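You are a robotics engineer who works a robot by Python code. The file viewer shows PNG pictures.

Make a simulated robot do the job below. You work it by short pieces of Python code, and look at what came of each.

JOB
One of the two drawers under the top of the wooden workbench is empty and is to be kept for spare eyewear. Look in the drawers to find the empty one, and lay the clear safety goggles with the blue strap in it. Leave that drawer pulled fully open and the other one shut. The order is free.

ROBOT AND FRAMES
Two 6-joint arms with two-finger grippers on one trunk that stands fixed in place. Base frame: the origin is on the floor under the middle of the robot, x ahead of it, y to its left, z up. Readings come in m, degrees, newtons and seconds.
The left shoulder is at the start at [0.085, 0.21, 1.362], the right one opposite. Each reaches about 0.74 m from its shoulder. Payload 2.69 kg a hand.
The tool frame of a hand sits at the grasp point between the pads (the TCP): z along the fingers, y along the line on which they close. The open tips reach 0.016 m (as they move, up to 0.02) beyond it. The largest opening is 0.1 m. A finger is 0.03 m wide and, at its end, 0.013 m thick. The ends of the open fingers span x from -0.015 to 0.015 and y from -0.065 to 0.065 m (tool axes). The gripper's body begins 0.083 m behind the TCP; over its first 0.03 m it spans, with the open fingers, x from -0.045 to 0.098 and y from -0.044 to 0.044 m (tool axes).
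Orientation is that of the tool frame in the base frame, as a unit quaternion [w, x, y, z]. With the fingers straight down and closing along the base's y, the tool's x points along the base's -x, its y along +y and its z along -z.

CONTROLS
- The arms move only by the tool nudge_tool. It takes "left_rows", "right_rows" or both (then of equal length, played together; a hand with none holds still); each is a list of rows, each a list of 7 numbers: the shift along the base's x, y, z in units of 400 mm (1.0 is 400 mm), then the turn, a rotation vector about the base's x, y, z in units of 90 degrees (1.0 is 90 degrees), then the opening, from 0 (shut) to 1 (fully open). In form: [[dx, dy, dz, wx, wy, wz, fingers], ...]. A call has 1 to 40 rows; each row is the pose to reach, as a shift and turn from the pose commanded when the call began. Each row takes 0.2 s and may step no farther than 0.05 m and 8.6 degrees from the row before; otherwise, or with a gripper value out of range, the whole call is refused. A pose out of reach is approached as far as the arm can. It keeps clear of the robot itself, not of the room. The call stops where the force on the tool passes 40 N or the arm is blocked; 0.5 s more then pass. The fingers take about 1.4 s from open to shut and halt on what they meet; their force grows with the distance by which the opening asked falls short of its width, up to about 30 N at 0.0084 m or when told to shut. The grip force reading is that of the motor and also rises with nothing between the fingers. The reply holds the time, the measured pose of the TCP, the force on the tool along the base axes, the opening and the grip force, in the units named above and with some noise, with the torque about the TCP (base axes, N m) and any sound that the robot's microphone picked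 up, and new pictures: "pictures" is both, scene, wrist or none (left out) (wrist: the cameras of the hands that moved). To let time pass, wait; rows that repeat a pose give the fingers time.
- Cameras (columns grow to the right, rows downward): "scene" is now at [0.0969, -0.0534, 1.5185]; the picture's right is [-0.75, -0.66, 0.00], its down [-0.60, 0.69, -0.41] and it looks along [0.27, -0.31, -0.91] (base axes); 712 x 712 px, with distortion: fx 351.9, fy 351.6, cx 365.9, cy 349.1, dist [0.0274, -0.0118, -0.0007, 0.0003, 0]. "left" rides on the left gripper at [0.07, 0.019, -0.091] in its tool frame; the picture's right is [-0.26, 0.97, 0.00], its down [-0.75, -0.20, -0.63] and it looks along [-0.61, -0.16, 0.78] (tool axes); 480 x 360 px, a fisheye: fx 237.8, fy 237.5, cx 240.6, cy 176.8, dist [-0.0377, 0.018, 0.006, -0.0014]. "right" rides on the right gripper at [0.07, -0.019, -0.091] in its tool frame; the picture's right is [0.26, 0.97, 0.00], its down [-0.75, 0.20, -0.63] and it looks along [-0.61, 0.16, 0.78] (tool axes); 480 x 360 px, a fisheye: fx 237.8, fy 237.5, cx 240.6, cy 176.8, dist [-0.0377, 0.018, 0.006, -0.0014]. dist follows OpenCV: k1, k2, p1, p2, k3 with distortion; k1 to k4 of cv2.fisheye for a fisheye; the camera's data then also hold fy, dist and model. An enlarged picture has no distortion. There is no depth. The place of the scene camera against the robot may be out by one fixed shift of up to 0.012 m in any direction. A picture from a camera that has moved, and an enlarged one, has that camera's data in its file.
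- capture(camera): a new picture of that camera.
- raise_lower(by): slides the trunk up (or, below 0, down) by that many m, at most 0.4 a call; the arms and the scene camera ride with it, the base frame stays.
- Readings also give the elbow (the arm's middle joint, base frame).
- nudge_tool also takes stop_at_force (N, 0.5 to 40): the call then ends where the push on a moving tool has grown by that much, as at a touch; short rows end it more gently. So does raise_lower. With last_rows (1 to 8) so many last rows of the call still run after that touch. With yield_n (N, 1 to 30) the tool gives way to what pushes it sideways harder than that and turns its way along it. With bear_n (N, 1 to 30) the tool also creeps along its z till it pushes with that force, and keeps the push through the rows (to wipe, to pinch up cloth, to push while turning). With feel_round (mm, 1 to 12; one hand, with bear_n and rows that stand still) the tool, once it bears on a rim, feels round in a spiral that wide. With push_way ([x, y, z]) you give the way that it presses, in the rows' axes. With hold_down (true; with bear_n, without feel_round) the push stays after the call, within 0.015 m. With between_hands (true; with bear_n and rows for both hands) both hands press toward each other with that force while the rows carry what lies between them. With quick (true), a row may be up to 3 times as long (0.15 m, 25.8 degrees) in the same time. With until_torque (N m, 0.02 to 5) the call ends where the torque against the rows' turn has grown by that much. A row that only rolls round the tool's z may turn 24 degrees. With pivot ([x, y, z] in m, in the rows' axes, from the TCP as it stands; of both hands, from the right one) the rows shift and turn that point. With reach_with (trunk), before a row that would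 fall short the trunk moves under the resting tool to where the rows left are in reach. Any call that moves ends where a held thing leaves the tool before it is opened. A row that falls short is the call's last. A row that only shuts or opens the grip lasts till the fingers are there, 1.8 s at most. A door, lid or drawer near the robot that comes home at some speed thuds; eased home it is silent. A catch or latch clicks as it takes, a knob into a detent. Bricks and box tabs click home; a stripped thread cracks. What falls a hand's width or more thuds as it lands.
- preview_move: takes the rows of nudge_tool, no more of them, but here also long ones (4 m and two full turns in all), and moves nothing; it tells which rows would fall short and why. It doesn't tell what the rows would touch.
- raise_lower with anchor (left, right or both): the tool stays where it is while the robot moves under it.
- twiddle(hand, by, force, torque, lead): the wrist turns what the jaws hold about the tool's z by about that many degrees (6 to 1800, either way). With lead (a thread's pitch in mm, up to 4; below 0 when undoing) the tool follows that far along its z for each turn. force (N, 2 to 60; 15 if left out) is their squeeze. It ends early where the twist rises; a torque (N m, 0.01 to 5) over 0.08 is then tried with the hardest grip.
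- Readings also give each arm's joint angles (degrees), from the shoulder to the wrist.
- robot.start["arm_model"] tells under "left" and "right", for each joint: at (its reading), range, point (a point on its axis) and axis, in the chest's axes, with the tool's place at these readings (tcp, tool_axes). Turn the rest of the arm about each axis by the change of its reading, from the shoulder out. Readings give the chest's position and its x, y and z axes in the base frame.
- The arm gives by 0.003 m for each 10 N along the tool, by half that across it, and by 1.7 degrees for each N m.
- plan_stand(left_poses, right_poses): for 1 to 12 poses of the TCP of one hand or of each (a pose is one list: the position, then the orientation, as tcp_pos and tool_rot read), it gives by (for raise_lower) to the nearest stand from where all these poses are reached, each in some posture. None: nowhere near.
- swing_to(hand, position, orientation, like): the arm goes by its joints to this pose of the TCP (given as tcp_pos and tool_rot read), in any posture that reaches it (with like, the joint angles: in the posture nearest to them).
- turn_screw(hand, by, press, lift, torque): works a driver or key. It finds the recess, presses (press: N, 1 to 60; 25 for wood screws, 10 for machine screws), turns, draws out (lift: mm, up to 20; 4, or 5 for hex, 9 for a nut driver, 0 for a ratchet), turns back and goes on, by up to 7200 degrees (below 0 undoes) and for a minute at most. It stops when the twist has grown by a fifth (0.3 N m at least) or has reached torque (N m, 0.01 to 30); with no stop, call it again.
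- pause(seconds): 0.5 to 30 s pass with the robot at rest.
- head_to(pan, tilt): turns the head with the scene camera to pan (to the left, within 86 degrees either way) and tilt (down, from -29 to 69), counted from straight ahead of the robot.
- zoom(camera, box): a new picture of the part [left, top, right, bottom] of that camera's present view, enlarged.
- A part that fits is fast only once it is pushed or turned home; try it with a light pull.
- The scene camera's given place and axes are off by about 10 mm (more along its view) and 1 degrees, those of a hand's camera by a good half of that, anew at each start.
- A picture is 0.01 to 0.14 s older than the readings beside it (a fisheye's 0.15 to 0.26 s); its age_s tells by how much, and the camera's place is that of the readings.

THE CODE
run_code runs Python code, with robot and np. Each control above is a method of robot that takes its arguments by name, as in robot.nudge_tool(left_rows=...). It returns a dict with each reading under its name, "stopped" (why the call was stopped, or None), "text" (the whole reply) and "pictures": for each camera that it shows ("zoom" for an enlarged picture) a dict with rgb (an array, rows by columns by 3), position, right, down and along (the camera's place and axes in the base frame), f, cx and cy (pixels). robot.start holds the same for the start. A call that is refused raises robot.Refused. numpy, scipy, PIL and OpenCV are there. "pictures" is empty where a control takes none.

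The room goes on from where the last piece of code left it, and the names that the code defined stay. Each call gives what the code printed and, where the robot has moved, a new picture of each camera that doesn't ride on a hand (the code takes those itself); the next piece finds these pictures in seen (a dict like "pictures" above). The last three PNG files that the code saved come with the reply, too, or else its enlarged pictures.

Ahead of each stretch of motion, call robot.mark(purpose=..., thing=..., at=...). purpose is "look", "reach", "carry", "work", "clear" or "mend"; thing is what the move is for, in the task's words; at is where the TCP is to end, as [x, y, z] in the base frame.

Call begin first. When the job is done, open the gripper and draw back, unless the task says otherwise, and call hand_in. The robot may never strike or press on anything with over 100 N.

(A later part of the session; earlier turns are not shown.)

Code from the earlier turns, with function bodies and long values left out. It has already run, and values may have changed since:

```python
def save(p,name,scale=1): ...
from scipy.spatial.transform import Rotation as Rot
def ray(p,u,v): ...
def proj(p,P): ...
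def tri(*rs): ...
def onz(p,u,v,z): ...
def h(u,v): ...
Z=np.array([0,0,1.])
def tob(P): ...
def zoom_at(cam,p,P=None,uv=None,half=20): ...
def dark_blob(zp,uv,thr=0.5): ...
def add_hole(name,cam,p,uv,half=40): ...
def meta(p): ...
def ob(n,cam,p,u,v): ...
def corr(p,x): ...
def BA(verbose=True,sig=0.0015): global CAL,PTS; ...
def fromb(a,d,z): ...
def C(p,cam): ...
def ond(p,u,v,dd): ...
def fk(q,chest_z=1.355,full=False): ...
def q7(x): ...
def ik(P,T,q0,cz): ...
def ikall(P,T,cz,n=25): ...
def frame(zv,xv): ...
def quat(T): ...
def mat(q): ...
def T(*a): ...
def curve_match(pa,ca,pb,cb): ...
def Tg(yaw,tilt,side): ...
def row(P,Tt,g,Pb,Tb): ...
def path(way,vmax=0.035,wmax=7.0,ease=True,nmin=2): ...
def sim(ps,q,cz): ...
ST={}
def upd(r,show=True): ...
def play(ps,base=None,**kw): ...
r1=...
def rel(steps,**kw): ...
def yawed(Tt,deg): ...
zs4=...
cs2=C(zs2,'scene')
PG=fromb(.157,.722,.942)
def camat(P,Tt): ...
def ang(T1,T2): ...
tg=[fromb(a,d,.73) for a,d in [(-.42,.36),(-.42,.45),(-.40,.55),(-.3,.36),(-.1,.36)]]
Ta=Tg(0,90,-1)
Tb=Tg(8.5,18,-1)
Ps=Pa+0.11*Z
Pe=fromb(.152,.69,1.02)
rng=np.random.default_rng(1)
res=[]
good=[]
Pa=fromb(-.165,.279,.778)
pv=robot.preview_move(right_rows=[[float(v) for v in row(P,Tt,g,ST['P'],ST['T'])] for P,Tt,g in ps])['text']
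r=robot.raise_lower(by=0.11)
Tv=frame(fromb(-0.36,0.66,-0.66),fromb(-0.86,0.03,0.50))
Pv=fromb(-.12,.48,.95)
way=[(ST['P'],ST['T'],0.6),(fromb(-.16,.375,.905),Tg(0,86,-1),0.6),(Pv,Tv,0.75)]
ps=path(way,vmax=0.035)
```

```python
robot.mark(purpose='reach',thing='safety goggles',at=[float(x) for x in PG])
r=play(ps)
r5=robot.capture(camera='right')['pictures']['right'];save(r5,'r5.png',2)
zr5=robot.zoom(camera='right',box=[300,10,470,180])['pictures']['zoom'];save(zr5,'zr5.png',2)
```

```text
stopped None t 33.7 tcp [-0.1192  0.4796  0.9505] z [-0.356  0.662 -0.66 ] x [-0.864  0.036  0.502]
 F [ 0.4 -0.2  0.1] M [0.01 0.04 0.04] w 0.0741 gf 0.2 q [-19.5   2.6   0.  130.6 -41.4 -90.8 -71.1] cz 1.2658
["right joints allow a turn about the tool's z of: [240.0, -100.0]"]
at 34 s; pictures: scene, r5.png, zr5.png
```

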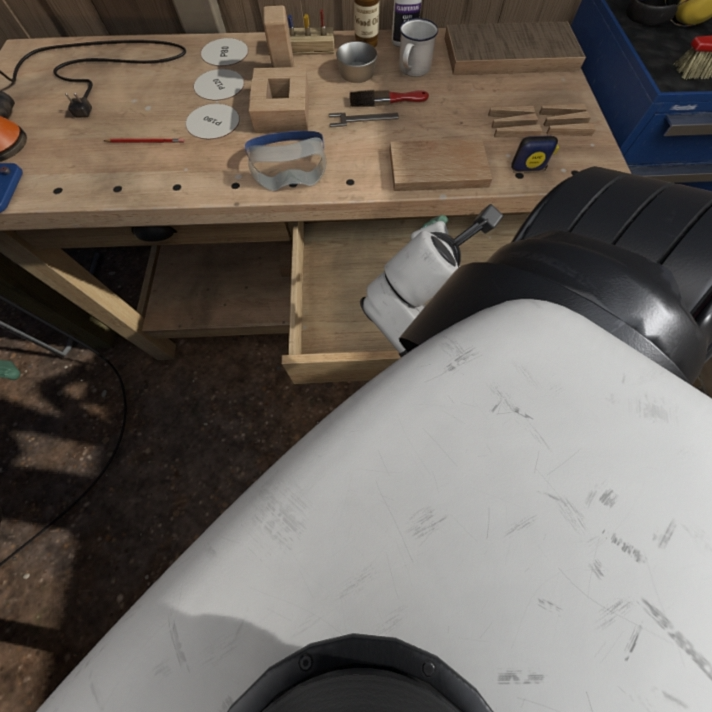

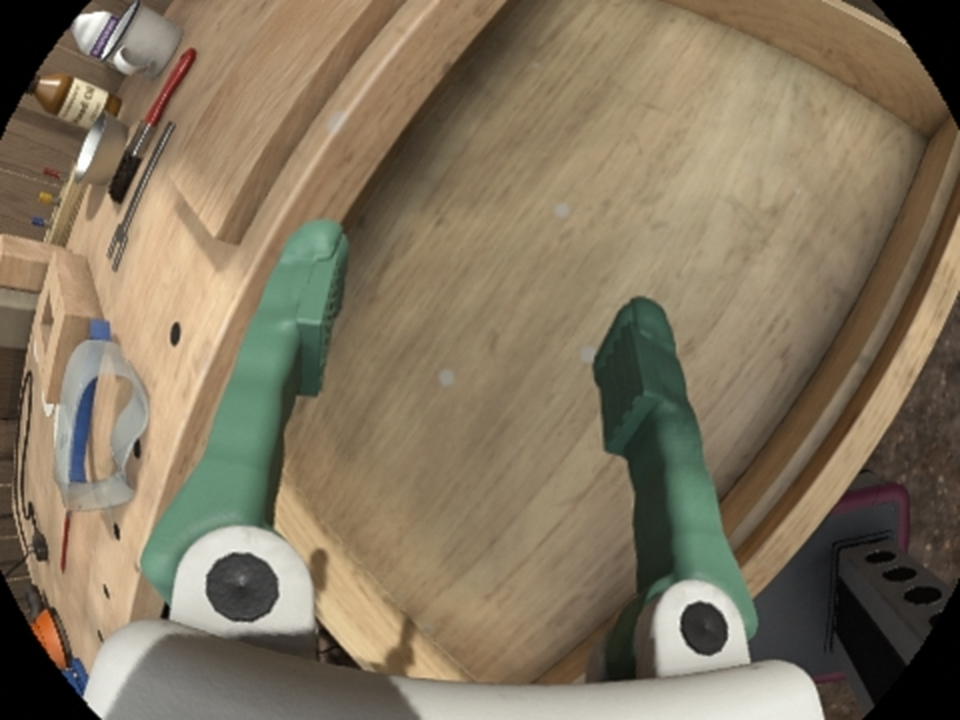

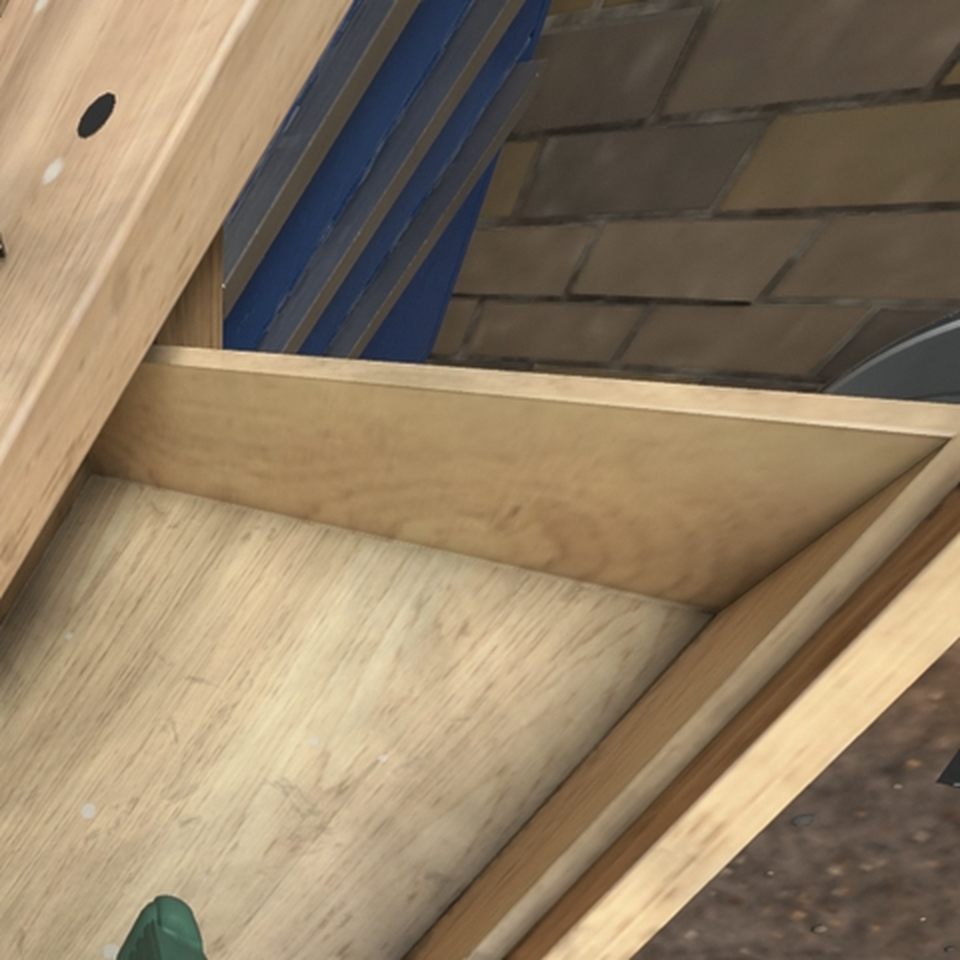

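```python
c5=C(r5,'right');c=C(zs4,'scene')
for a_,b_ in [((446,377),(268,264)),((562,210),(428,257)),((588,355),(361,328))]: print('floor',T(ray(c5,*h(*a_)),ray(c,*b_)))
zr6=robot.zoom(camera='right',box=[0,155,105,260])['pictures']['zoom'];save(zr6,'zr6.png',2)
TG=Tg(8.5,18,-1);Ppre=PG-0.072*TG[:,2]
way=[(ST['P'],ST['T'],0.75),(fromb(.03,.59,1.0),Rot.from_rotvec(Rot.from_matrix(TG@ST['T'].T).as_rotvec()*0.5).as_matrix()@ST['T'],0.8),(Ppre,TG,0.85)]
ps=path(way,vmax=0.038);q=sim(ps,ST['q'],ST['cz'])
pv=robot.preview_move(right_rows=[[float(v) for v in row(P,Tt,g,ST['P'],ST['T'])] for P,Tt,g in ps])['text'];print(pv)
if 'every row' in pv:
    r=play(ps)
    r6=robot.capture(camera='right')['pictures']['right'];save(r6,'r6.png',2)
    zr7=zoom_at('right',r6,P=fromb(.16,.74,.925),half=90);save(zr7,'zr7.png',2)
```

```text
floor (array([-0.0344,  0.5845,  0.7255]), [0.0005, 0.0005])
floor (array([-0.1939,  0.5862,  0.7245]), [0.0008, 0.0008])
floor (array([-0.1163,  0.504 ,  0.7265]), [0.0008, 0.0008])
[-0.11   0.486  0.955] [-17.   3.   0. 131. -40. -94. -72.] 0.0 elb [-0.15  0.17  0.98] wr [-0.04  0.35  1.09]
[-0.091  0.499  0.963] [ -11.    5.    0.  130.  -38. -100.  -72.] 0.0 elb [-0.14  0.2   0.98] wr [-0.02  0.37  1.11]
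[-0.063  0.519  0.974] [  -3.    8.    0.  128.  -33. -107.  -72.] 0.0 elb [-0.12  0.24  0.98] wr [-0.    0.39  1.13]
[-0.036  0.539  0.984] [   5.   12.    0.  124.  -28. -113.  -70.] 0.0 elb [-0.1   0.28  0.99] wr [0.02 0.42 1.14]
[-0.008  0.56   0.993] [  11.   14.    0.  120.  -23. -115.  -66.] 3.0 elb [-0.08  0.31  1.  ] wr [0.04 0.45 1.15]
[0.02  0.582 0.998] [  17.   16.    0.  114.  -17. -115.  -63.] 6.7 elb [-0.07  0.34  1.01] wr [0.06 0.47 1.16]
[0.047 0.604 1.002] [  23.   19.    0.  107.   -9. -115.  -59.] 5.2 elb [-0.05  0.36  1.03] wr [0.08 0.5  1.18]
[0.074 0.627 1.005] [  29.   22.    0.   99.   -2. -114.  -55.] 0.0 elb [-0.04  0.39  1.05] wr [0.1  0.54 1.19]
[0.101 0.651 1.008] [  36.   23.    0.   89.    4. -111.  -53.] 0.0 elb [-0.02  0.41  1.07] wr [0.11 0.57 1.2 ]
[0.127 0.675 1.01 ] [  42.   24.    0.   77.    9. -105.  -52.] 0.0 elb [-0.    0.42  1.1 ] wr [0.13 0.6  1.2 ]
[0.145 0.692 1.01 ] [  48.   25.    0.   66.   11. -100.  -53.] 0.0 elb [0.01 0.43 1.12] wr [0.14 0.63 1.2 ]
[0.154 0.7   1.01 ] [ 50.  25.   0.  61.  13. -97. -53.] 0.0 elb [0.02 0.44 1.13] wr [0.14 0.64 1.21]
right hand would fall short: row 5, 6, 7, 8 (row 5: joint 5 at its end (1 is at the shoulder); short by 0.009 m and 1.0 degrees; another posture of the arm reaches the last pose; with reach_with the robot looks for a place from which the rows are in reach)
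at 34 s; pictures: scene, zr6.png
```

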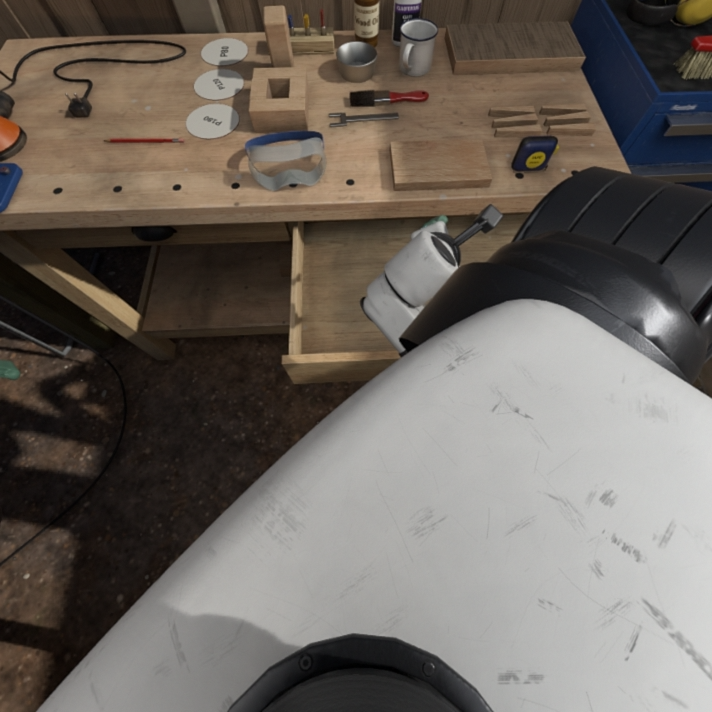

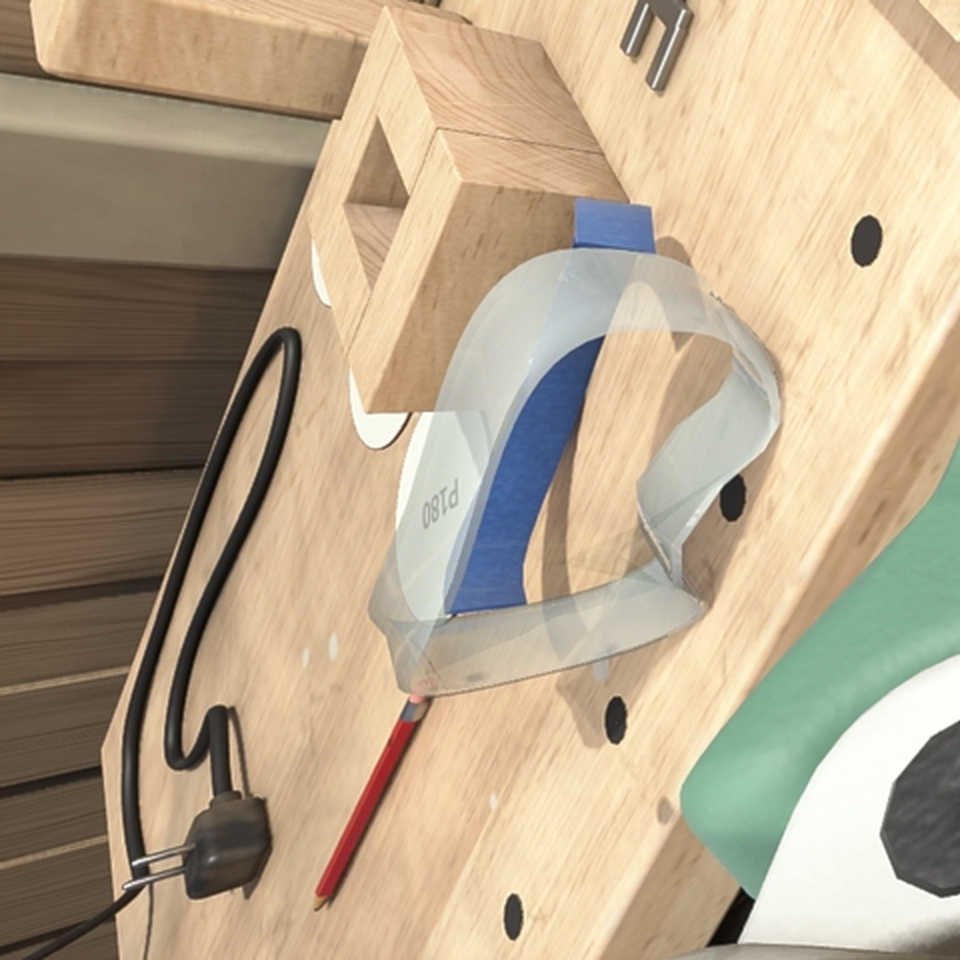

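```python
def prev(ps): return robot.preview_move(right_rows=[[float(v) for v in row(P,Tt,g,ST['P'],ST['T'])] for P,Tt,g in ps])['text']
way=[(ST['P'],ST['T'],0.75),(fromb(.02,.595,.99),frame(fromb(-0.1,0.58,-0.81),fromb(-0.96,0.08,0.2)),0.8),(Ppre,TG,0.85)]
ps=path(way,vmax=0.038);q=sim(ps,ST['q'],ST['cz'])
pv=prev(ps);print(pv)
if 'every row' in pv:
    r=play(ps)
    r6=robot.capture(camera='right')['pictures']['right'];save(r6,'r6.png',2)
    zr7=zoom_at('right',r6,P=fromb(.16,.74,.925),half=90);save(zr7,'zr7.png',2)
```

```text
[-0.111  0.487  0.954] [-17.   4.   0. 131. -40. -92. -71.] 0.0 elb [-0.16  0.17  0.98] wr [-0.04  0.35  1.09]
[-0.092  0.502  0.96 ] [-13.   6.   0. 130. -36. -96. -69.] 0.0 elb [-0.15  0.19  0.98] wr [-0.03  0.37  1.1 ]
[-0.066  0.525  0.968] [  -6.   10.    0.  128.  -31. -101.  -67.] 0.0 elb [-0.14  0.23  0.98] wr [-0.02  0.39  1.11]
[-0.039  0.547  0.976] [   0.   13.    0.  126.  -25. -105.  -63.] 0.0 elb [-0.12  0.27  0.99] wr [0.   0.42 1.13]
[-0.012  0.569  0.983] [   6.   16.    0.  122.  -19. -107.  -60.] 0.0 elb [-0.11  0.3   0.99] wr [0.02 0.44 1.14]
[0.015 0.591 0.989] [  12.   19.    0.  117.  -13. -109.  -57.] 0.0 elb [-0.09  0.33  1.01] wr [0.04 0.47 1.15]
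[0.042 0.613 0.994] [  19.   21.    0.  110.   -7. -109.  -54.] 0.0 elb [-0.08  0.36  1.02] wr [0.06 0.5  1.17]
[0.069 0.634 0.999] [  25.   23.    0.  102.   -1. -108.  -52.] 0.0 elb [-0.06  0.38  1.04] wr [0.08 0.53 1.18]
[0.097 0.656 1.004] [  32.   24.    0.   92.    4. -106.  -51.] 0.0 elb [-0.03  0.4   1.06] wr [0.1  0.56 1.19]
[0.125 0.678 1.007] [  40.   25.    0.   79.    9. -103.  -51.] 0.0 elb [-0.01  0.42  1.09] wr [0.12 0.6  1.2 ]
[0.144 0.693 1.01 ] [  47.   25.    0.   67.   12. -100.  -52.] 0.0 elb [0.01 0.43 1.12] wr [0.14 0.62 1.2 ]
[0.154 0.7   1.01 ] [ 50.  25.   0.  61.  13. -97. -53.] 0.0 elb [0.02 0.44 1.13] wr [0.14 0.64 1.21]
every row is in reach
stopped None t 36.6 tcp [0.1526 0.7007 1.0108] z [ 0.043  0.309 -0.95 ] x [-0.989  0.145  0.003]
 F [-1.2  0.6  0.2] M [-0.01 -0.02  0.01] w 0.0847 gf 0.0 q [ 50.5  25.4   0.   60.4  12.2 -97.2 -53.3] cz 1.2658
["right joints allow a turn about the tool's z of: [220.0, -110.0]"]
at 37 s; pictures: scene, r6.png, zr7.png
```

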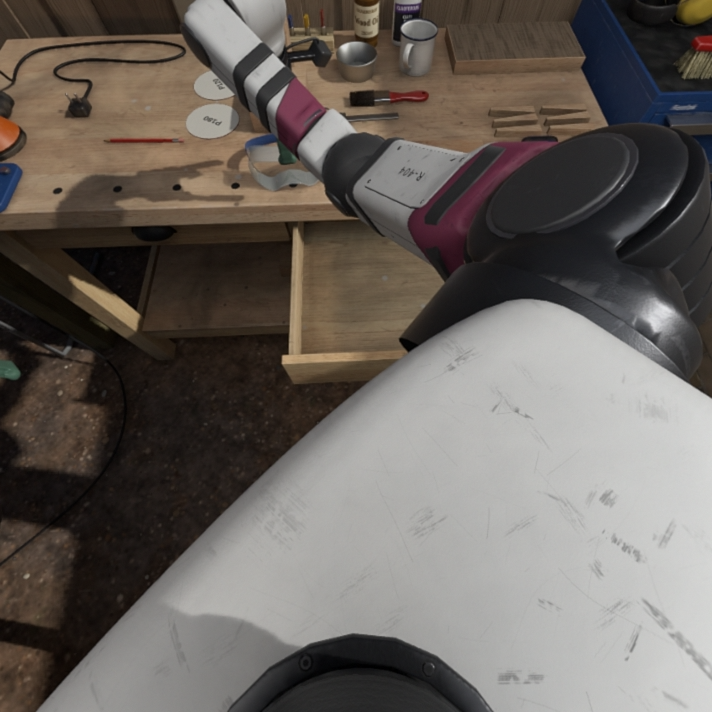

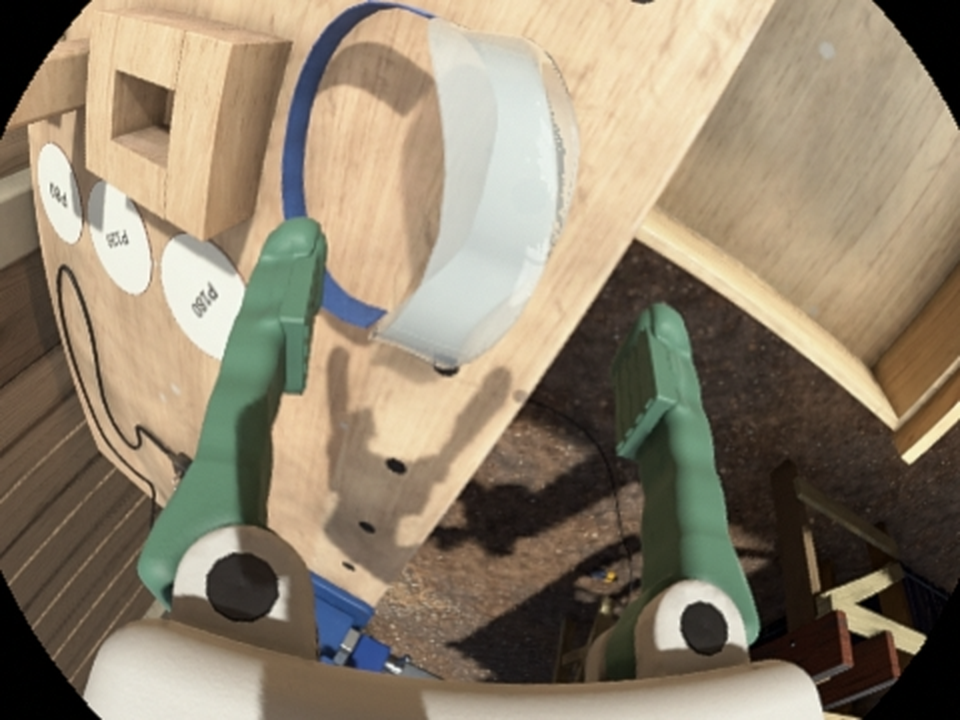

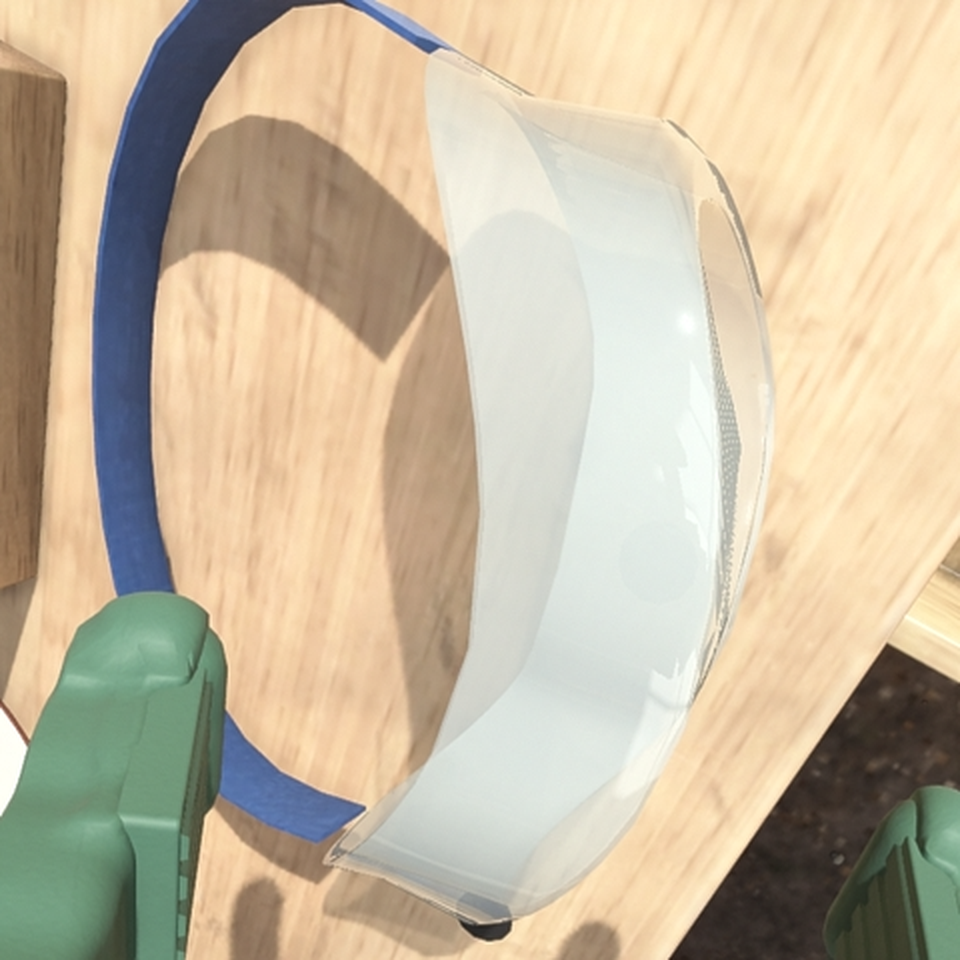

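```python
c7=C(zr7,'right')
print('back');curve_match(c7,[h(*p) for p in [(448,250),(470,380),(480,500),(472,630),(440,740)]],cs2,[(110,228),(150,224),(250,225),(340,219),(420,205),(500,186),(560,178)])
print('front');curve_match(c7,[h(*p) for p in [(705,270),(730,390),(738,470),(730,590),(695,705)]],cs2,[(135,340),(170,329),(260,327),(362,321),(440,309),(520,290),(570,286),(600,300)])
print('hole',tob(onz(c7,*h(658,561),.88)))
cz=ST['cz']
for a_,d_,yaw in [(0.0,.5,0),(0.0,.5,10),(-.05,.5,5),(0.02,.53,8),(-.1,.5,0)]:
    for tilt in (0,6,12,18):
        q,e=ik(fromb(a_,d_,.79),Tg(yaw,tilt,-1),[5,30,0,100,15,-100,-40],cz);print(a_,d_,yaw,tilt,q.round(0),round(e,1),tob(fk(q,cz,True)[2][3]).round(2))
```

```text
back
   (223.75, 124.75) [0.1124 0.7616 0.9501] 0.0001 269
   (234.75, 189.75) [0.1255 0.7513 0.9538] 0.0 233
   (239.75, 249.75) [0.1401 0.7432 0.9554] 0.0 199
   (235.75, 314.75) [0.1599 0.7366 0.9563] 0.0 153
   (219.75, 369.75) [0.1827 0.7347 0.9563] 0.0001 106
front
   (352.25, 134.75) [0.0997 0.7274 0.9422] 0.0 258
   (364.75, 194.75) [0.1104 0.716  0.9486] 0.0 221
   (368.75, 234.75) [0.1186 0.7094 0.9511] 0.0001 201
   (364.75, 294.75) [0.1341 0.7017 0.9525] 0.0001 169
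   (347.25, 352.25) [0.1536 0.6973 0.9528] 0.0001 129
hole [0.1596 0.7198 0.88  ]
0.0 0.5 0 0 [  2.  18.   0.  95.  18. -97. -42.] 0.0 [-0.13  0.29  0.99]
0.0 0.5 0 6 [ -0.  15.   0.  97.  10. -93. -43.] 0.0 [-0.13  0.27  0.99]
0.0 0.5 0 12 [ -3.  11.   0.  99.   3. -88. -44.] 0.0 [-0.13  0.25  0.98]
0.0 0.5 0 18 [ -5.   8.   0. 100.  -5. -82. -44.] 0.0 [-0.13  0.23  0.98]
0.0 0.5 10 0 [  2.  18.   0.  95.  18. -97. -52.] 0.0 [-0.13  0.29  0.99]
0.0 0.5 10 6 [ -1.  15.   0.  98.  12. -92. -53.] 0.0 [-0.13  0.27  0.99]
0.0 0.5 10 12 [ -4.  12.   0. 100.   5. -87. -54.] 0.0 [-0.14  0.25  0.98]
0.0 0.5 10 18 [ -7.   9.   0. 102.  -1. -80. -54.] 0.0 [-0.14  0.23  0.98]
-0.05 0.5 5 0 [ -4.  25.   0.  99.  25. -94. -47.] 0.0 [-0.18  0.29  1.  ]
-0.05 0.5 5 6 [ -7.  22.   0. 102.  18. -90. -47.] 0.0 [-0.18  0.27  1.  ]
-0.05 0.5 5 12 [-10.  19.   0. 104.  11. -85. -48.] 0.0 [-0.18  0.25  0.99]
-0.05 0.5 5 18 [-13.  16.   0. 105.   4. -79. -48.] 0.0 [-0.18  0.23  0.99]
0.02 0.53 8 0 [  9.  19.   0.  86.  19. -95. -51.] 0.0 [-0.11  0.32  1.  ]
0.02 0.53 8 6 [  6.  17.   0.  90.  13. -91. -51.] 0.0 [-0.11  0.3   0.99]
0.02 0.53 8 12 [  3.  14.   0.  92.   7. -86. -51.] 0.0 [-0.12  0.28  0.99]
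0.02 0.53 8 18 [  0.  11.   0.  94.  -0. -80. -51.] 0.0 [-0.12  0.26  0.98]
-0.1 0.5 0 0 [-11.  32.   0. 101.  32. -89. -42.] 0.0 [-0.23  0.29  1.02]
-0.1 0.5 0 6 [-14.  29.   0. 104.  25. -85. -41.] 0.0 [-0.23  0.27  1.02]
-0.1 0.5 0 12 [-16.  26.   0. 106.  17. -81. -41.] 0.0 [-0.23  0.25  1.01]
-0.1 0.5 0 18 [-19.  22.   0. 107.   9. -75. -42.] 0.0 [-0.22  0.23  1.01]
at 37 s; pictures: none, as the robot has not moved
```

```python
PG=fromb(.1565,.713,.946)
robot.mark(purpose='reach',thing='safety goggles',at=[float(x) for x in PG])
ps=path([(Ppre,TG,0.85),(PG,TG,0.75)],vmax=0.022)
r=play(ps+[(PG,TG,0.34)],base=(Ppre,TG))
r7=robot.capture(camera='right')['pictures']['right'];save(r7,'r7.png',2)
zs5=robot.zoom(camera='scene',box=[215,90,355,230])['pictures']['zoom'];save(zs5,'zs5.png')
```

```text
stopped None t 38.9 tcp [0.155  0.7141 0.9463] z [ 0.043  0.305 -0.951] x [-0.99   0.141  0.   ]
 F [-0.6 -0.6  0.9] M [ 0.04  0.02 -0.02] w 0.0495 gf 29.2 q [ 52.3  23.2   0.   41.7  10.7 -80.4 -55.3] cz 1.2658
["right joints allow a turn about the tool's z of: [220.0, -110.0]"]
at 39 s; pictures: scene, r7.png, zs5.png
```

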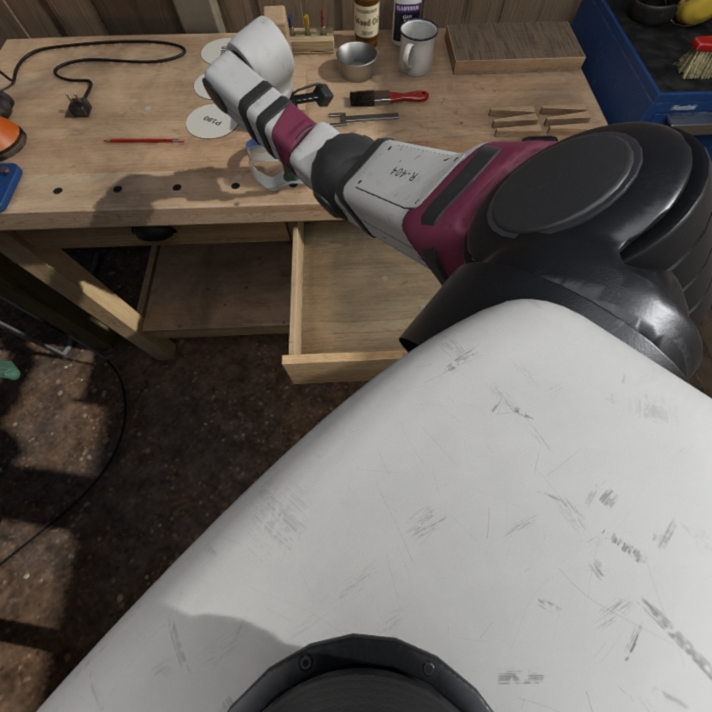

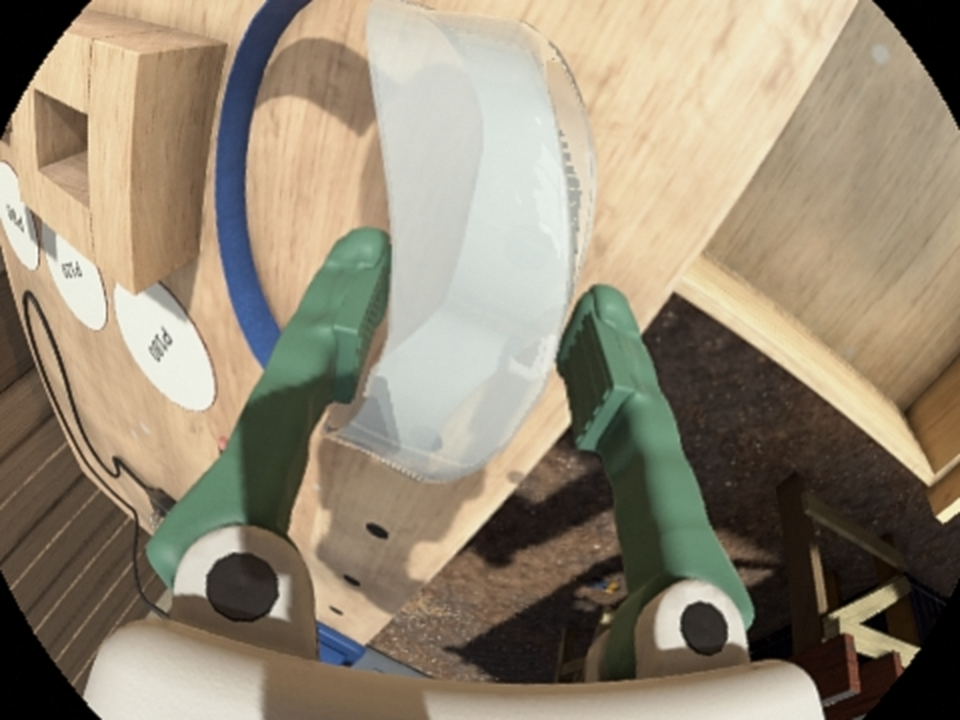

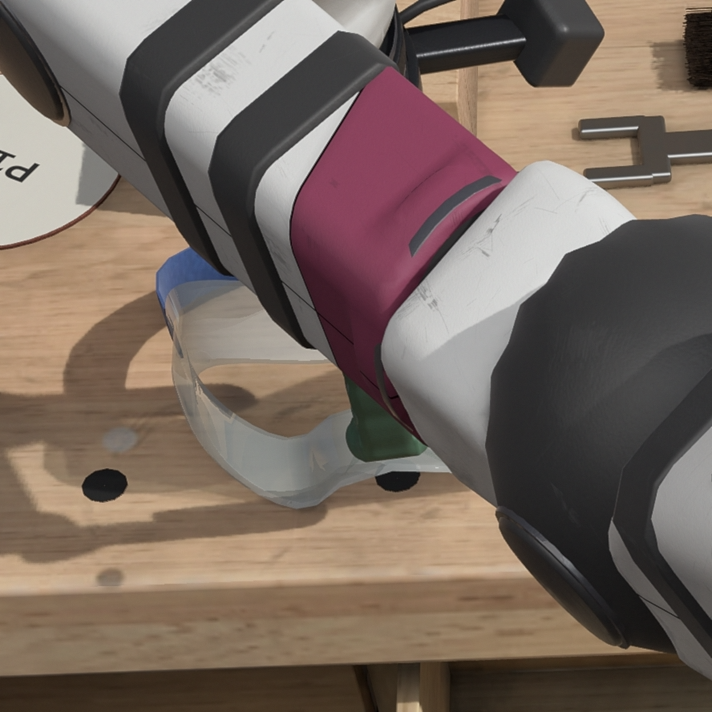

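```python
PL=fromb(0.0,.475,.7915)
robot.mark(purpose='carry',thing='safety goggles',at=[float(x) for x in PL])
Ph=fromb(0.003,.477,.935)
way=[(PG,TG,0.34),(fromb(.148,.695,.982),TG,0.34),(fromb(.04,.52,.98),TG,0.34),(Ph,TG,0.34)]
ps=path(way,vmax=0.028);q=sim(ps,ST['q'],ST['cz'])
pv=prev(ps);print(pv)
if 'every row' in pv:
    r=play(ps,base=(PG,TG))
    r8=robot.capture(camera='right')['pictures']['right'];save(r8,'r8.png',2)
```

```text
[0.155 0.71  0.954] [ 51.  23.   0.  47.  11. -84. -55.] 0.0 elb [0.03 0.43 1.13] wr [0.15 0.65 1.15]
[0.152 0.704 0.972] [ 49.  24.   0.  54.  12. -90. -54.] 0.0 elb [0.02 0.43 1.12] wr [0.14 0.64 1.17]
[0.143 0.685 0.982] [ 44.  24.   0.  67.  12. -97. -52.] 0.0 elb [0.01 0.43 1.1 ] wr [0.13 0.62 1.18]
[0.13  0.661 0.982] [  39.   24.    0.   79.   12. -103.  -50.] 0.0 elb [-0.01  0.41  1.08] wr [0.12 0.6  1.18]
[0.116 0.638 0.982] [  34.   24.    0.   89.   13. -108.  -48.] 0.0 elb [-0.03  0.4   1.07] wr [0.11 0.58 1.18]
[0.103 0.615 0.982] [  29.   23.    0.   98.   12. -112.  -47.] 0.0 elb [-0.04  0.39  1.05] wr [0.09 0.55 1.18]
[0.089 0.592 0.981] [  25.   22.    0.  106.   12. -115.  -46.] 2.9 elb [-0.06  0.38  1.04] wr [0.08 0.53 1.17]
[0.074 0.57  0.981] [  19.   22.    0.  113.   12. -115.  -45.] 12.4 elb [-0.08  0.36  1.02] wr [0.06 0.51 1.17]
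[0.06  0.547 0.981] [  13.   22.    0.  121.   13. -115.  -43.] 19.7 elb [-0.1   0.35  1.01] wr [0.04 0.48 1.16]
[0.044 0.525 0.98 ] [   8.   25.    0.  128.   17. -115.  -40.] 24.8 elb [-0.13  0.33  1.01] wr [0.01 0.47 1.16]
[0.029 0.506 0.973] [   3.   24.    0.  133.   17. -115.  -40.] 24.9 elb [-0.15  0.31  1.01] wr [-0.01  0.45  1.15]
[0.016 0.491 0.955] [  -0.   16.    0.  133.    5. -115.  -48.] 17.5 elb [-0.13  0.28  0.99] wr [-0.01  0.42  1.14]
[0.007 0.481 0.942] [  -2.   13.    0.  133.    2. -115.  -50.] 10.1 elb [-0.13  0.26  0.98] wr [-0.01  0.41  1.13]
[0.003 0.477 0.935] [  -3.   12.    0.  133.    1. -115.  -51.] 6.5 elb [-0.13  0.25  0.98] wr [-0.01  0.41  1.12]
right hand would fall short: row 8, 9, 10, 11, 12, 13, 14 (row 8: joint 5 at its end (1 is at the shoulder); short by 0.027 m and 0.0 degrees; another posture of the arm reaches the last pose; with reach_with the robot looks for a place from which the rows are in reach)
at 39 s; pictures: scene
```

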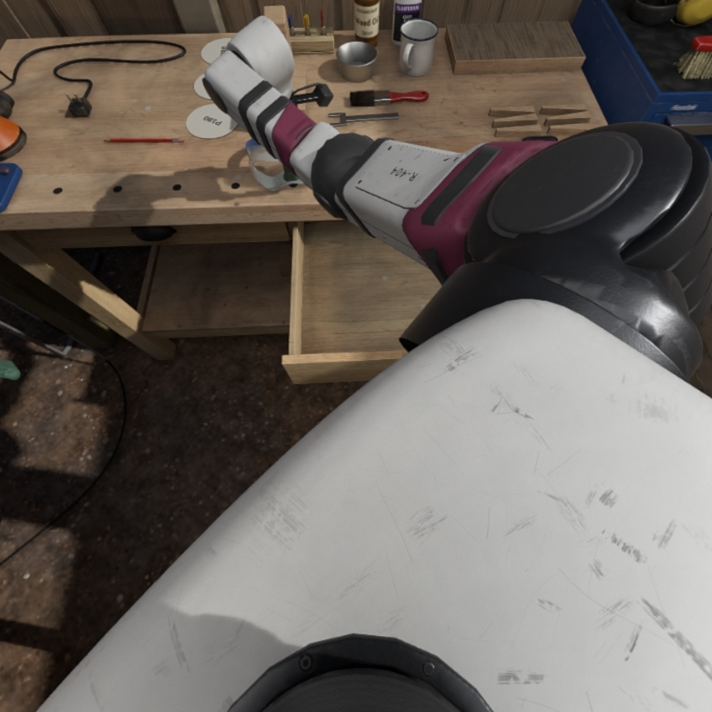

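```python
Ph=fromb(0.0,.477,.895);Th=Tg(8.5,23,-1)
way=[(PG,TG,0.34),(fromb(.146,.692,.978),Tg(8.5,21,-1),0.34),(fromb(.075,.585,.972),Tg(8.5,28,-1),0.34),(fromb(.02,.505,.945),Tg(8.5,30,-1),0.34),(Ph,Th,0.34)]
ps=path(way,vmax=0.028);q=sim(ps,ST['q'],ST['cz'])
loc=[TG.T@(fromb(*p)-PG) for p in [(0.18,0.862,0.88),(0.12,0.855,0.885),(0.12,0.76,0.88),(0.2,0.705,0.88)]]
for P,Tt,g in ps: print([tob(P+Tt@l)[1:].round(3).tolist() for l in loc])
pv=prev(ps);print(pv)
if 'every row' in pv:
    r=play(ps,base=(PG,TG))
    r8=robot.capture(camera='right')['pictures']['right'];save(r8,'r8.png',2)
```

```text
[0.155 0.709 0.954] [ 50.  23.   0.  48.  11. -84. -55.] 0.0 elb [0.03 0.43 1.13] wr [0.15 0.64 1.15]
[0.151 0.701 0.971] [ 46.  24.   0.  59.  10. -90. -53.] 0.0 elb [0.02 0.43 1.11] wr [0.14 0.63 1.16]
[0.139 0.679 0.978] [ 40.  23.   0.  74.   9. -96. -51.] 0.0 elb [-0.    0.41  1.08] wr [0.13 0.6  1.17]
[0.124 0.656 0.977] [  33.   22.    0.   86.    7. -100.  -50.] 0.0 elb [-0.02  0.4   1.06] wr [0.11 0.57 1.16]
[0.108 0.633 0.976] [  28.   21.    0.   96.    5. -103.  -49.] 0.0 elb [-0.04  0.38  1.04] wr [0.1  0.55 1.16]
[0.092 0.61  0.974] [  23.   19.    0.  104.    2. -106.  -49.] 0.0 elb [-0.06  0.36  1.03] wr [0.08 0.52 1.16]
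[0.077 0.588 0.972] [  18.   18.    0.  112.   -0. -108.  -50.] 0.0 elb [-0.07  0.34  1.01] wr [0.06 0.49 1.15]
[0.061 0.565 0.969] [  13.   15.    0.  118.   -3. -109.  -51.] 0.0 elb [-0.08  0.32  1.  ] wr [0.05 0.47 1.15]
[0.046 0.543 0.963] [   8.   13.    0.  123.   -6. -109.  -53.] 0.0 elb [-0.09  0.29  0.99] wr [0.03 0.44 1.14]
[0.031 0.521 0.955] [   3.    9.    0.  128.  -10. -107.  -55.] 0.0 elb [-0.1   0.27  0.98] wr [0.02 0.42 1.13]
[0.017 0.501 0.942] [  -2.    6.    0.  130.  -12. -104.  -58.] 0.0 elb [-0.11  0.24  0.98] wr [0.   0.4  1.12]
[0.007 0.487 0.921] [  -5.    5.    0.  130.  -11. -102.  -58.] 0.0 elb [-0.12  0.22  0.98] wr [-0.01  0.39  1.1 ]
[0.002 0.48  0.903] [  -7.    5.    0.  128.   -9. -101.  -57.] 0.0 elb [-0.12  0.21  0.98] wr [-0.01  0.4   1.09]
[-0.     0.477  0.895] [  -8.    6.    0.  127.   -8. -101.  -56.] 0.0 elb [-0.13  0.21  0.98] wr [-0.01  0.4   1.08]
[[0.859, 0.89], [0.852, 0.895], [0.757, 0.889], [0.702, 0.888]]
[[0.852, 0.91], [0.845, 0.915], [0.75, 0.906], [0.695, 0.905]]
[[0.833, 0.923], [0.825, 0.927], [0.731, 0.915], [0.676, 0.912]]
[[0.811, 0.927], [0.804, 0.931], [0.71, 0.916], [0.655, 0.911]]
[[0.789, 0.93], [0.782, 0.933], [0.688, 0.916], [0.634, 0.91]]
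[[0.768, 0.932], [0.76, 0.935], [0.667, 0.915], [0.613, 0.909]]
[[0.746, 0.933], [0.738, 0.935], [0.645, 0.914], [0.591, 0.907]]
[[0.724, 0.932], [0.716, 0.934], [0.623, 0.912], [0.569, 0.904]]
[[0.702, 0.928], [0.694, 0.93], [0.602, 0.906], [0.548, 0.898]]
[[0.68, 0.921], [0.673, 0.923], [0.581, 0.898], [0.527, 0.89]]
[[0.661, 0.908], [0.653, 0.91], [0.561, 0.886], [0.507, 0.877]]
[[0.645, 0.879], [0.637, 0.882], [0.544, 0.862], [0.489, 0.855]]
[[0.635, 0.854], [0.628, 0.858], [0.534, 0.842], [0.479, 0.838]]
[[0.631, 0.842], [0.624, 0.846], [0.53, 0.833], [0.475, 0.829]]
every row is in reach
stopped None t 42.1 tcp [0.001  0.4787 0.8937] z [ 0.052  0.386 -0.921] x [-0.99   0.144  0.005]
 F [-0.  -0.3 -1. ] M [ 0.02 -0.04  0.01] w 0.0476 gf 29.8 q [  -7.2    5.4    0.   126.7   -8.4 -101.3  -56.3] cz 1.2658
["right joints allow a turn about the tool's z of: [220.0, -110.0]"]
at 42 s; pictures: scene, r8.png
```

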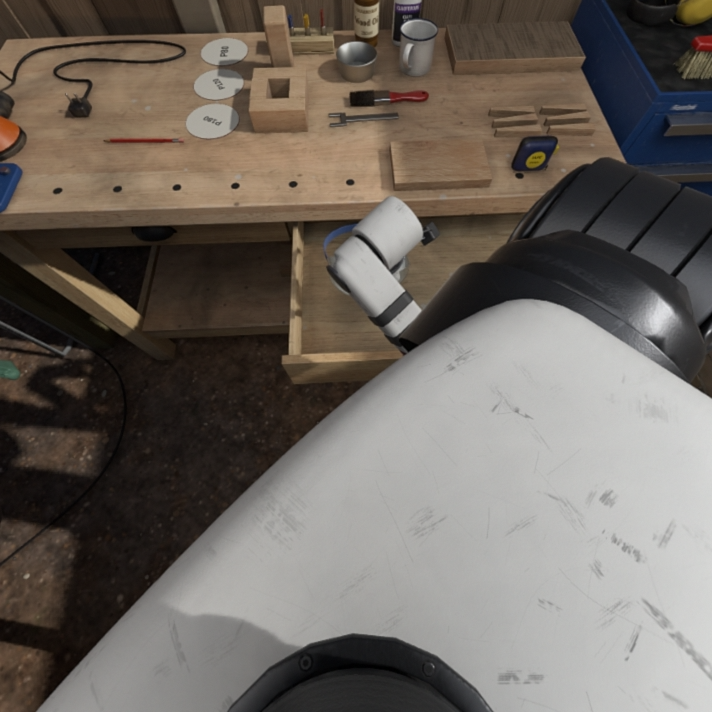

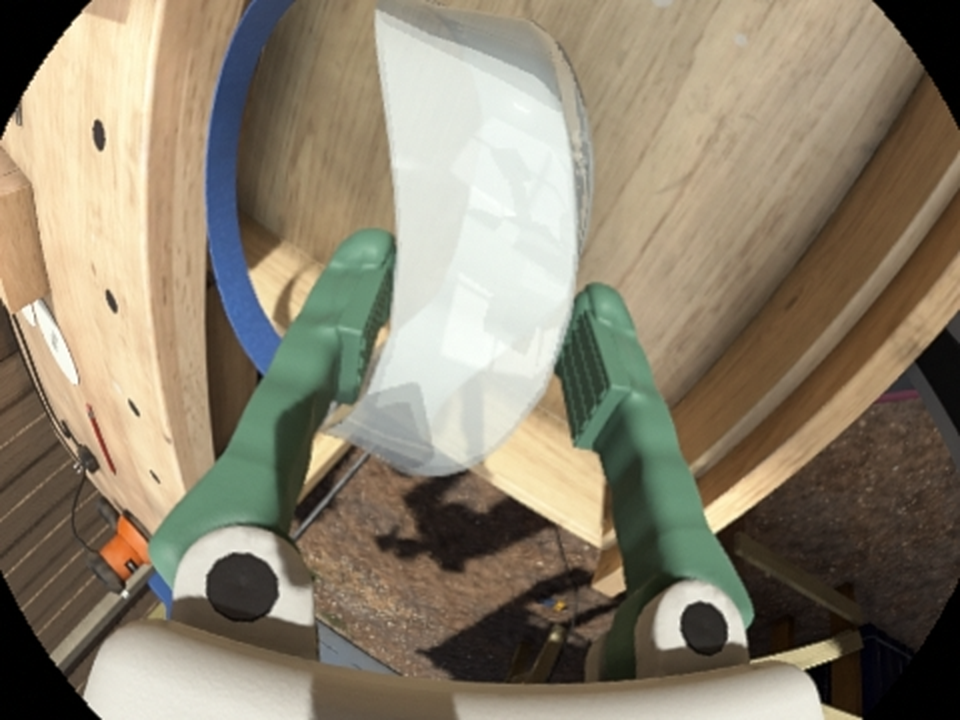

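```python
TL=Tg(8.5,13,-1);P1=fromb(0,.475,.802)
ps=path([(Ph,Th,0.34),(P1,TL,0.34)],vmax=0.022)
pv=prev(ps);print(pv)
if 'every row' in pv:
    r=play(ps,base=(Ph,Th))
    if r['stopped'] is None and r['right_force'][2]<2:
        r=rel([(0,0,-x,0.34) for x in np.arange(1,10)*0.002],stop_at_force=3)
    r9=robot.capture(camera='right')['pictures']['right'];save(r9,'r9.png',2)
    zs6=robot.zoom(camera='scene',box=[270,200,460,390])['pictures']['zoom'];save(zs6,'zs6.png')
```

```text
every row is in reach
stopped None t 43.9 tcp [-0.0004  0.475   0.8019] z [ 0.03   0.227 -0.973] x [-0.99   0.142  0.002]
 F [ 0.6 -0.7 -0.7] M [0.02 0.01 0.01] w 0.0476 gf 30.0 q [ -7.    7.7   0.  106.8  -0.3 -89.4 -53.1] cz 1.2658
["right joints allow a turn about the tool's z of: [220.0, -120.0]"]
stopped stopped in row 8 (right hand): the force on the tool changed by as much as was asked; the commanded pose now lies on the row's line, as far along as the tool got t 46.0 tcp [0.0015 0.4745 0.7884] z [ 0.032  0.23  -0.973] x [-0.99   0.145  0.002]
 F [-0.2  0.5  0. ] M [0.03 0.04 0.04] w 0.0464 gf 30.4 q [ -7.4   7.2   0.  104.1  -0.7 -86.2 -53.2] cz 1.2658
["right joints allow a turn about the tool's z of: [220.0, -110.0]", "stopped in row 8 (right hand): the force on the tool changed by as much as was asked; the commanded pose now lies on the row's line, as far along as the tool got"]
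at 46 s; pictures: scene, r9.png, zs6.png
```

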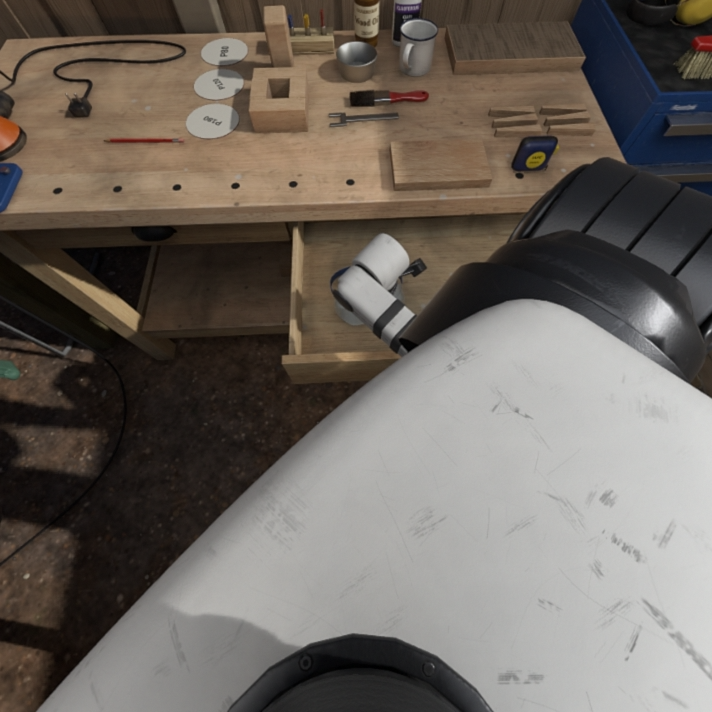

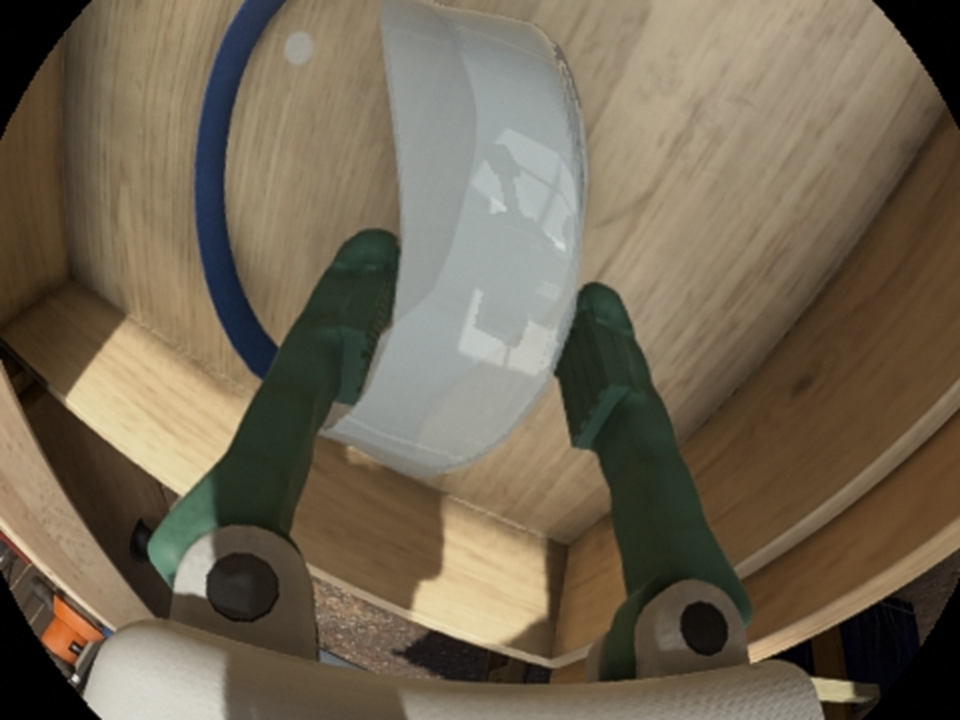

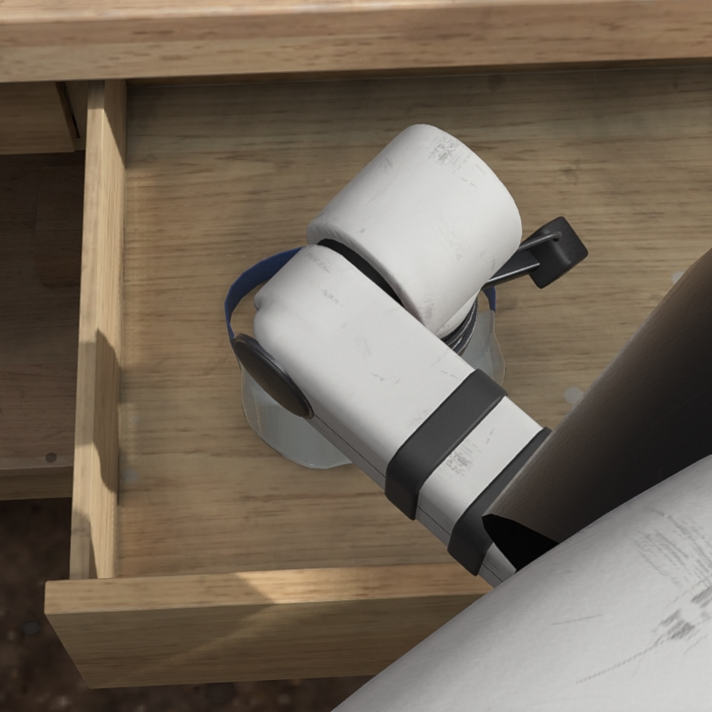

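```python
Pe=fromb(-.12,.53,.96);Te=Tg(8.5,30,-1)
robot.mark(purpose='clear',thing='safety goggles',at=[float(x) for x in Pe])
ps=[(ST['P'],ST['T'],0.75)]+path([(ST['P'],ST['T'],0.75),(fromb(0,.468,.84),TL,0.8),(fromb(-.04,.48,.90),Tg(8.5,22,-1),0.95),(Pe,Te,1.0)],vmax=0.03)
q=sim(ps,ST['q'],ST['cz']);pv=prev(ps);print(pv)
if 'every row' in pv:
    r=play(ps)
    r10=robot.capture(camera='right')['pictures']['right'];save(r10,'r10.png',2)
    zs7=robot.zoom(camera='scene',box=[270,200,460,390])['pictures']['zoom'];save(zs7,'zs7.png')
    zl4=robot.zoom(camera='left',box=[0,170,140,310])['pictures']['zoom'];save(zl4,'zl4.png',2)
```

```text
[0.002 0.475 0.788] [ -7.   7.   0. 104.  -1. -86. -53.] 0.0 elb [-0.13  0.22  0.98] wr [-0.    0.43  0.99]
[0.001 0.472 0.798] [ -7.   7.   0. 106.  -1. -89. -53.] 0.0 elb [-0.13  0.22  0.98] wr [-0.01  0.43  1.  ]
[0.001 0.469 0.819] [ -7.   7.   0. 111.  -0. -94. -54.] 0.0 elb [-0.13  0.22  0.98] wr [-0.01  0.42  1.02]
[-0.001  0.468  0.848] [  -7.    9.    0.  118.    1. -101.  -53.] 0.0 elb [-0.14  0.22  0.98] wr [-0.01  0.42  1.05]
[-0.016  0.472  0.874] [  -9.   11.    0.  125.    1. -102.  -52.] 0.0 elb [-0.15  0.22  0.98] wr [-0.02  0.41  1.07]
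[-0.035  0.478  0.895] [ -13.   15.    0.  131.    2. -101.  -50.] 0.0 elb [-0.18  0.23  0.99] wr [-0.05  0.4   1.09]
[-0.055  0.487  0.915] [ -16.   23.    0.  135.    6. -100.  -45.] 0.0 elb [-0.22  0.24  1.  ] wr [-0.07  0.4   1.1 ]
[-0.076  0.499  0.933] [-21.  33.   0. 138.  12. -95. -38.] 0.0 elb [-0.26  0.26  1.03] wr [-0.09  0.41  1.12]
[-0.097  0.513  0.948] [-27.  46.   0. 139.  18. -87. -28.] 0.0 elb [-0.31  0.28  1.08] wr [-0.11  0.42  1.13]
[-0.113  0.524  0.957] [-32.  57.   0. 138.  21. -78. -20.] 0.0 elb [-0.34  0.3   1.13] wr [-0.13  0.42  1.13]
[-0.12  0.53  0.96] [-35.  63.   0. 137.  21. -73. -16.] 0.0 elb [-0.35  0.31  1.16] wr [-0.14  0.43  1.14]
every row is in reach
stopped None t 49.4 tcp [-0.1232  0.5323  0.9612] z [ 0.072  0.485 -0.871] x [-0.99   0.144 -0.001]
 F [ 0.8 -0.1 -0.3] M [-0.   -0.01  0.03] w 0.0996 gf 0.1 q [-36.   65.5   0.  137.   22.8 -71.3 -13.6] cz 1.2658
["right joints allow a turn about the tool's z of: [180.0, -150.0]"]
at 49 s; pictures: scene, r10.png, zs7.png, zl4.png
```

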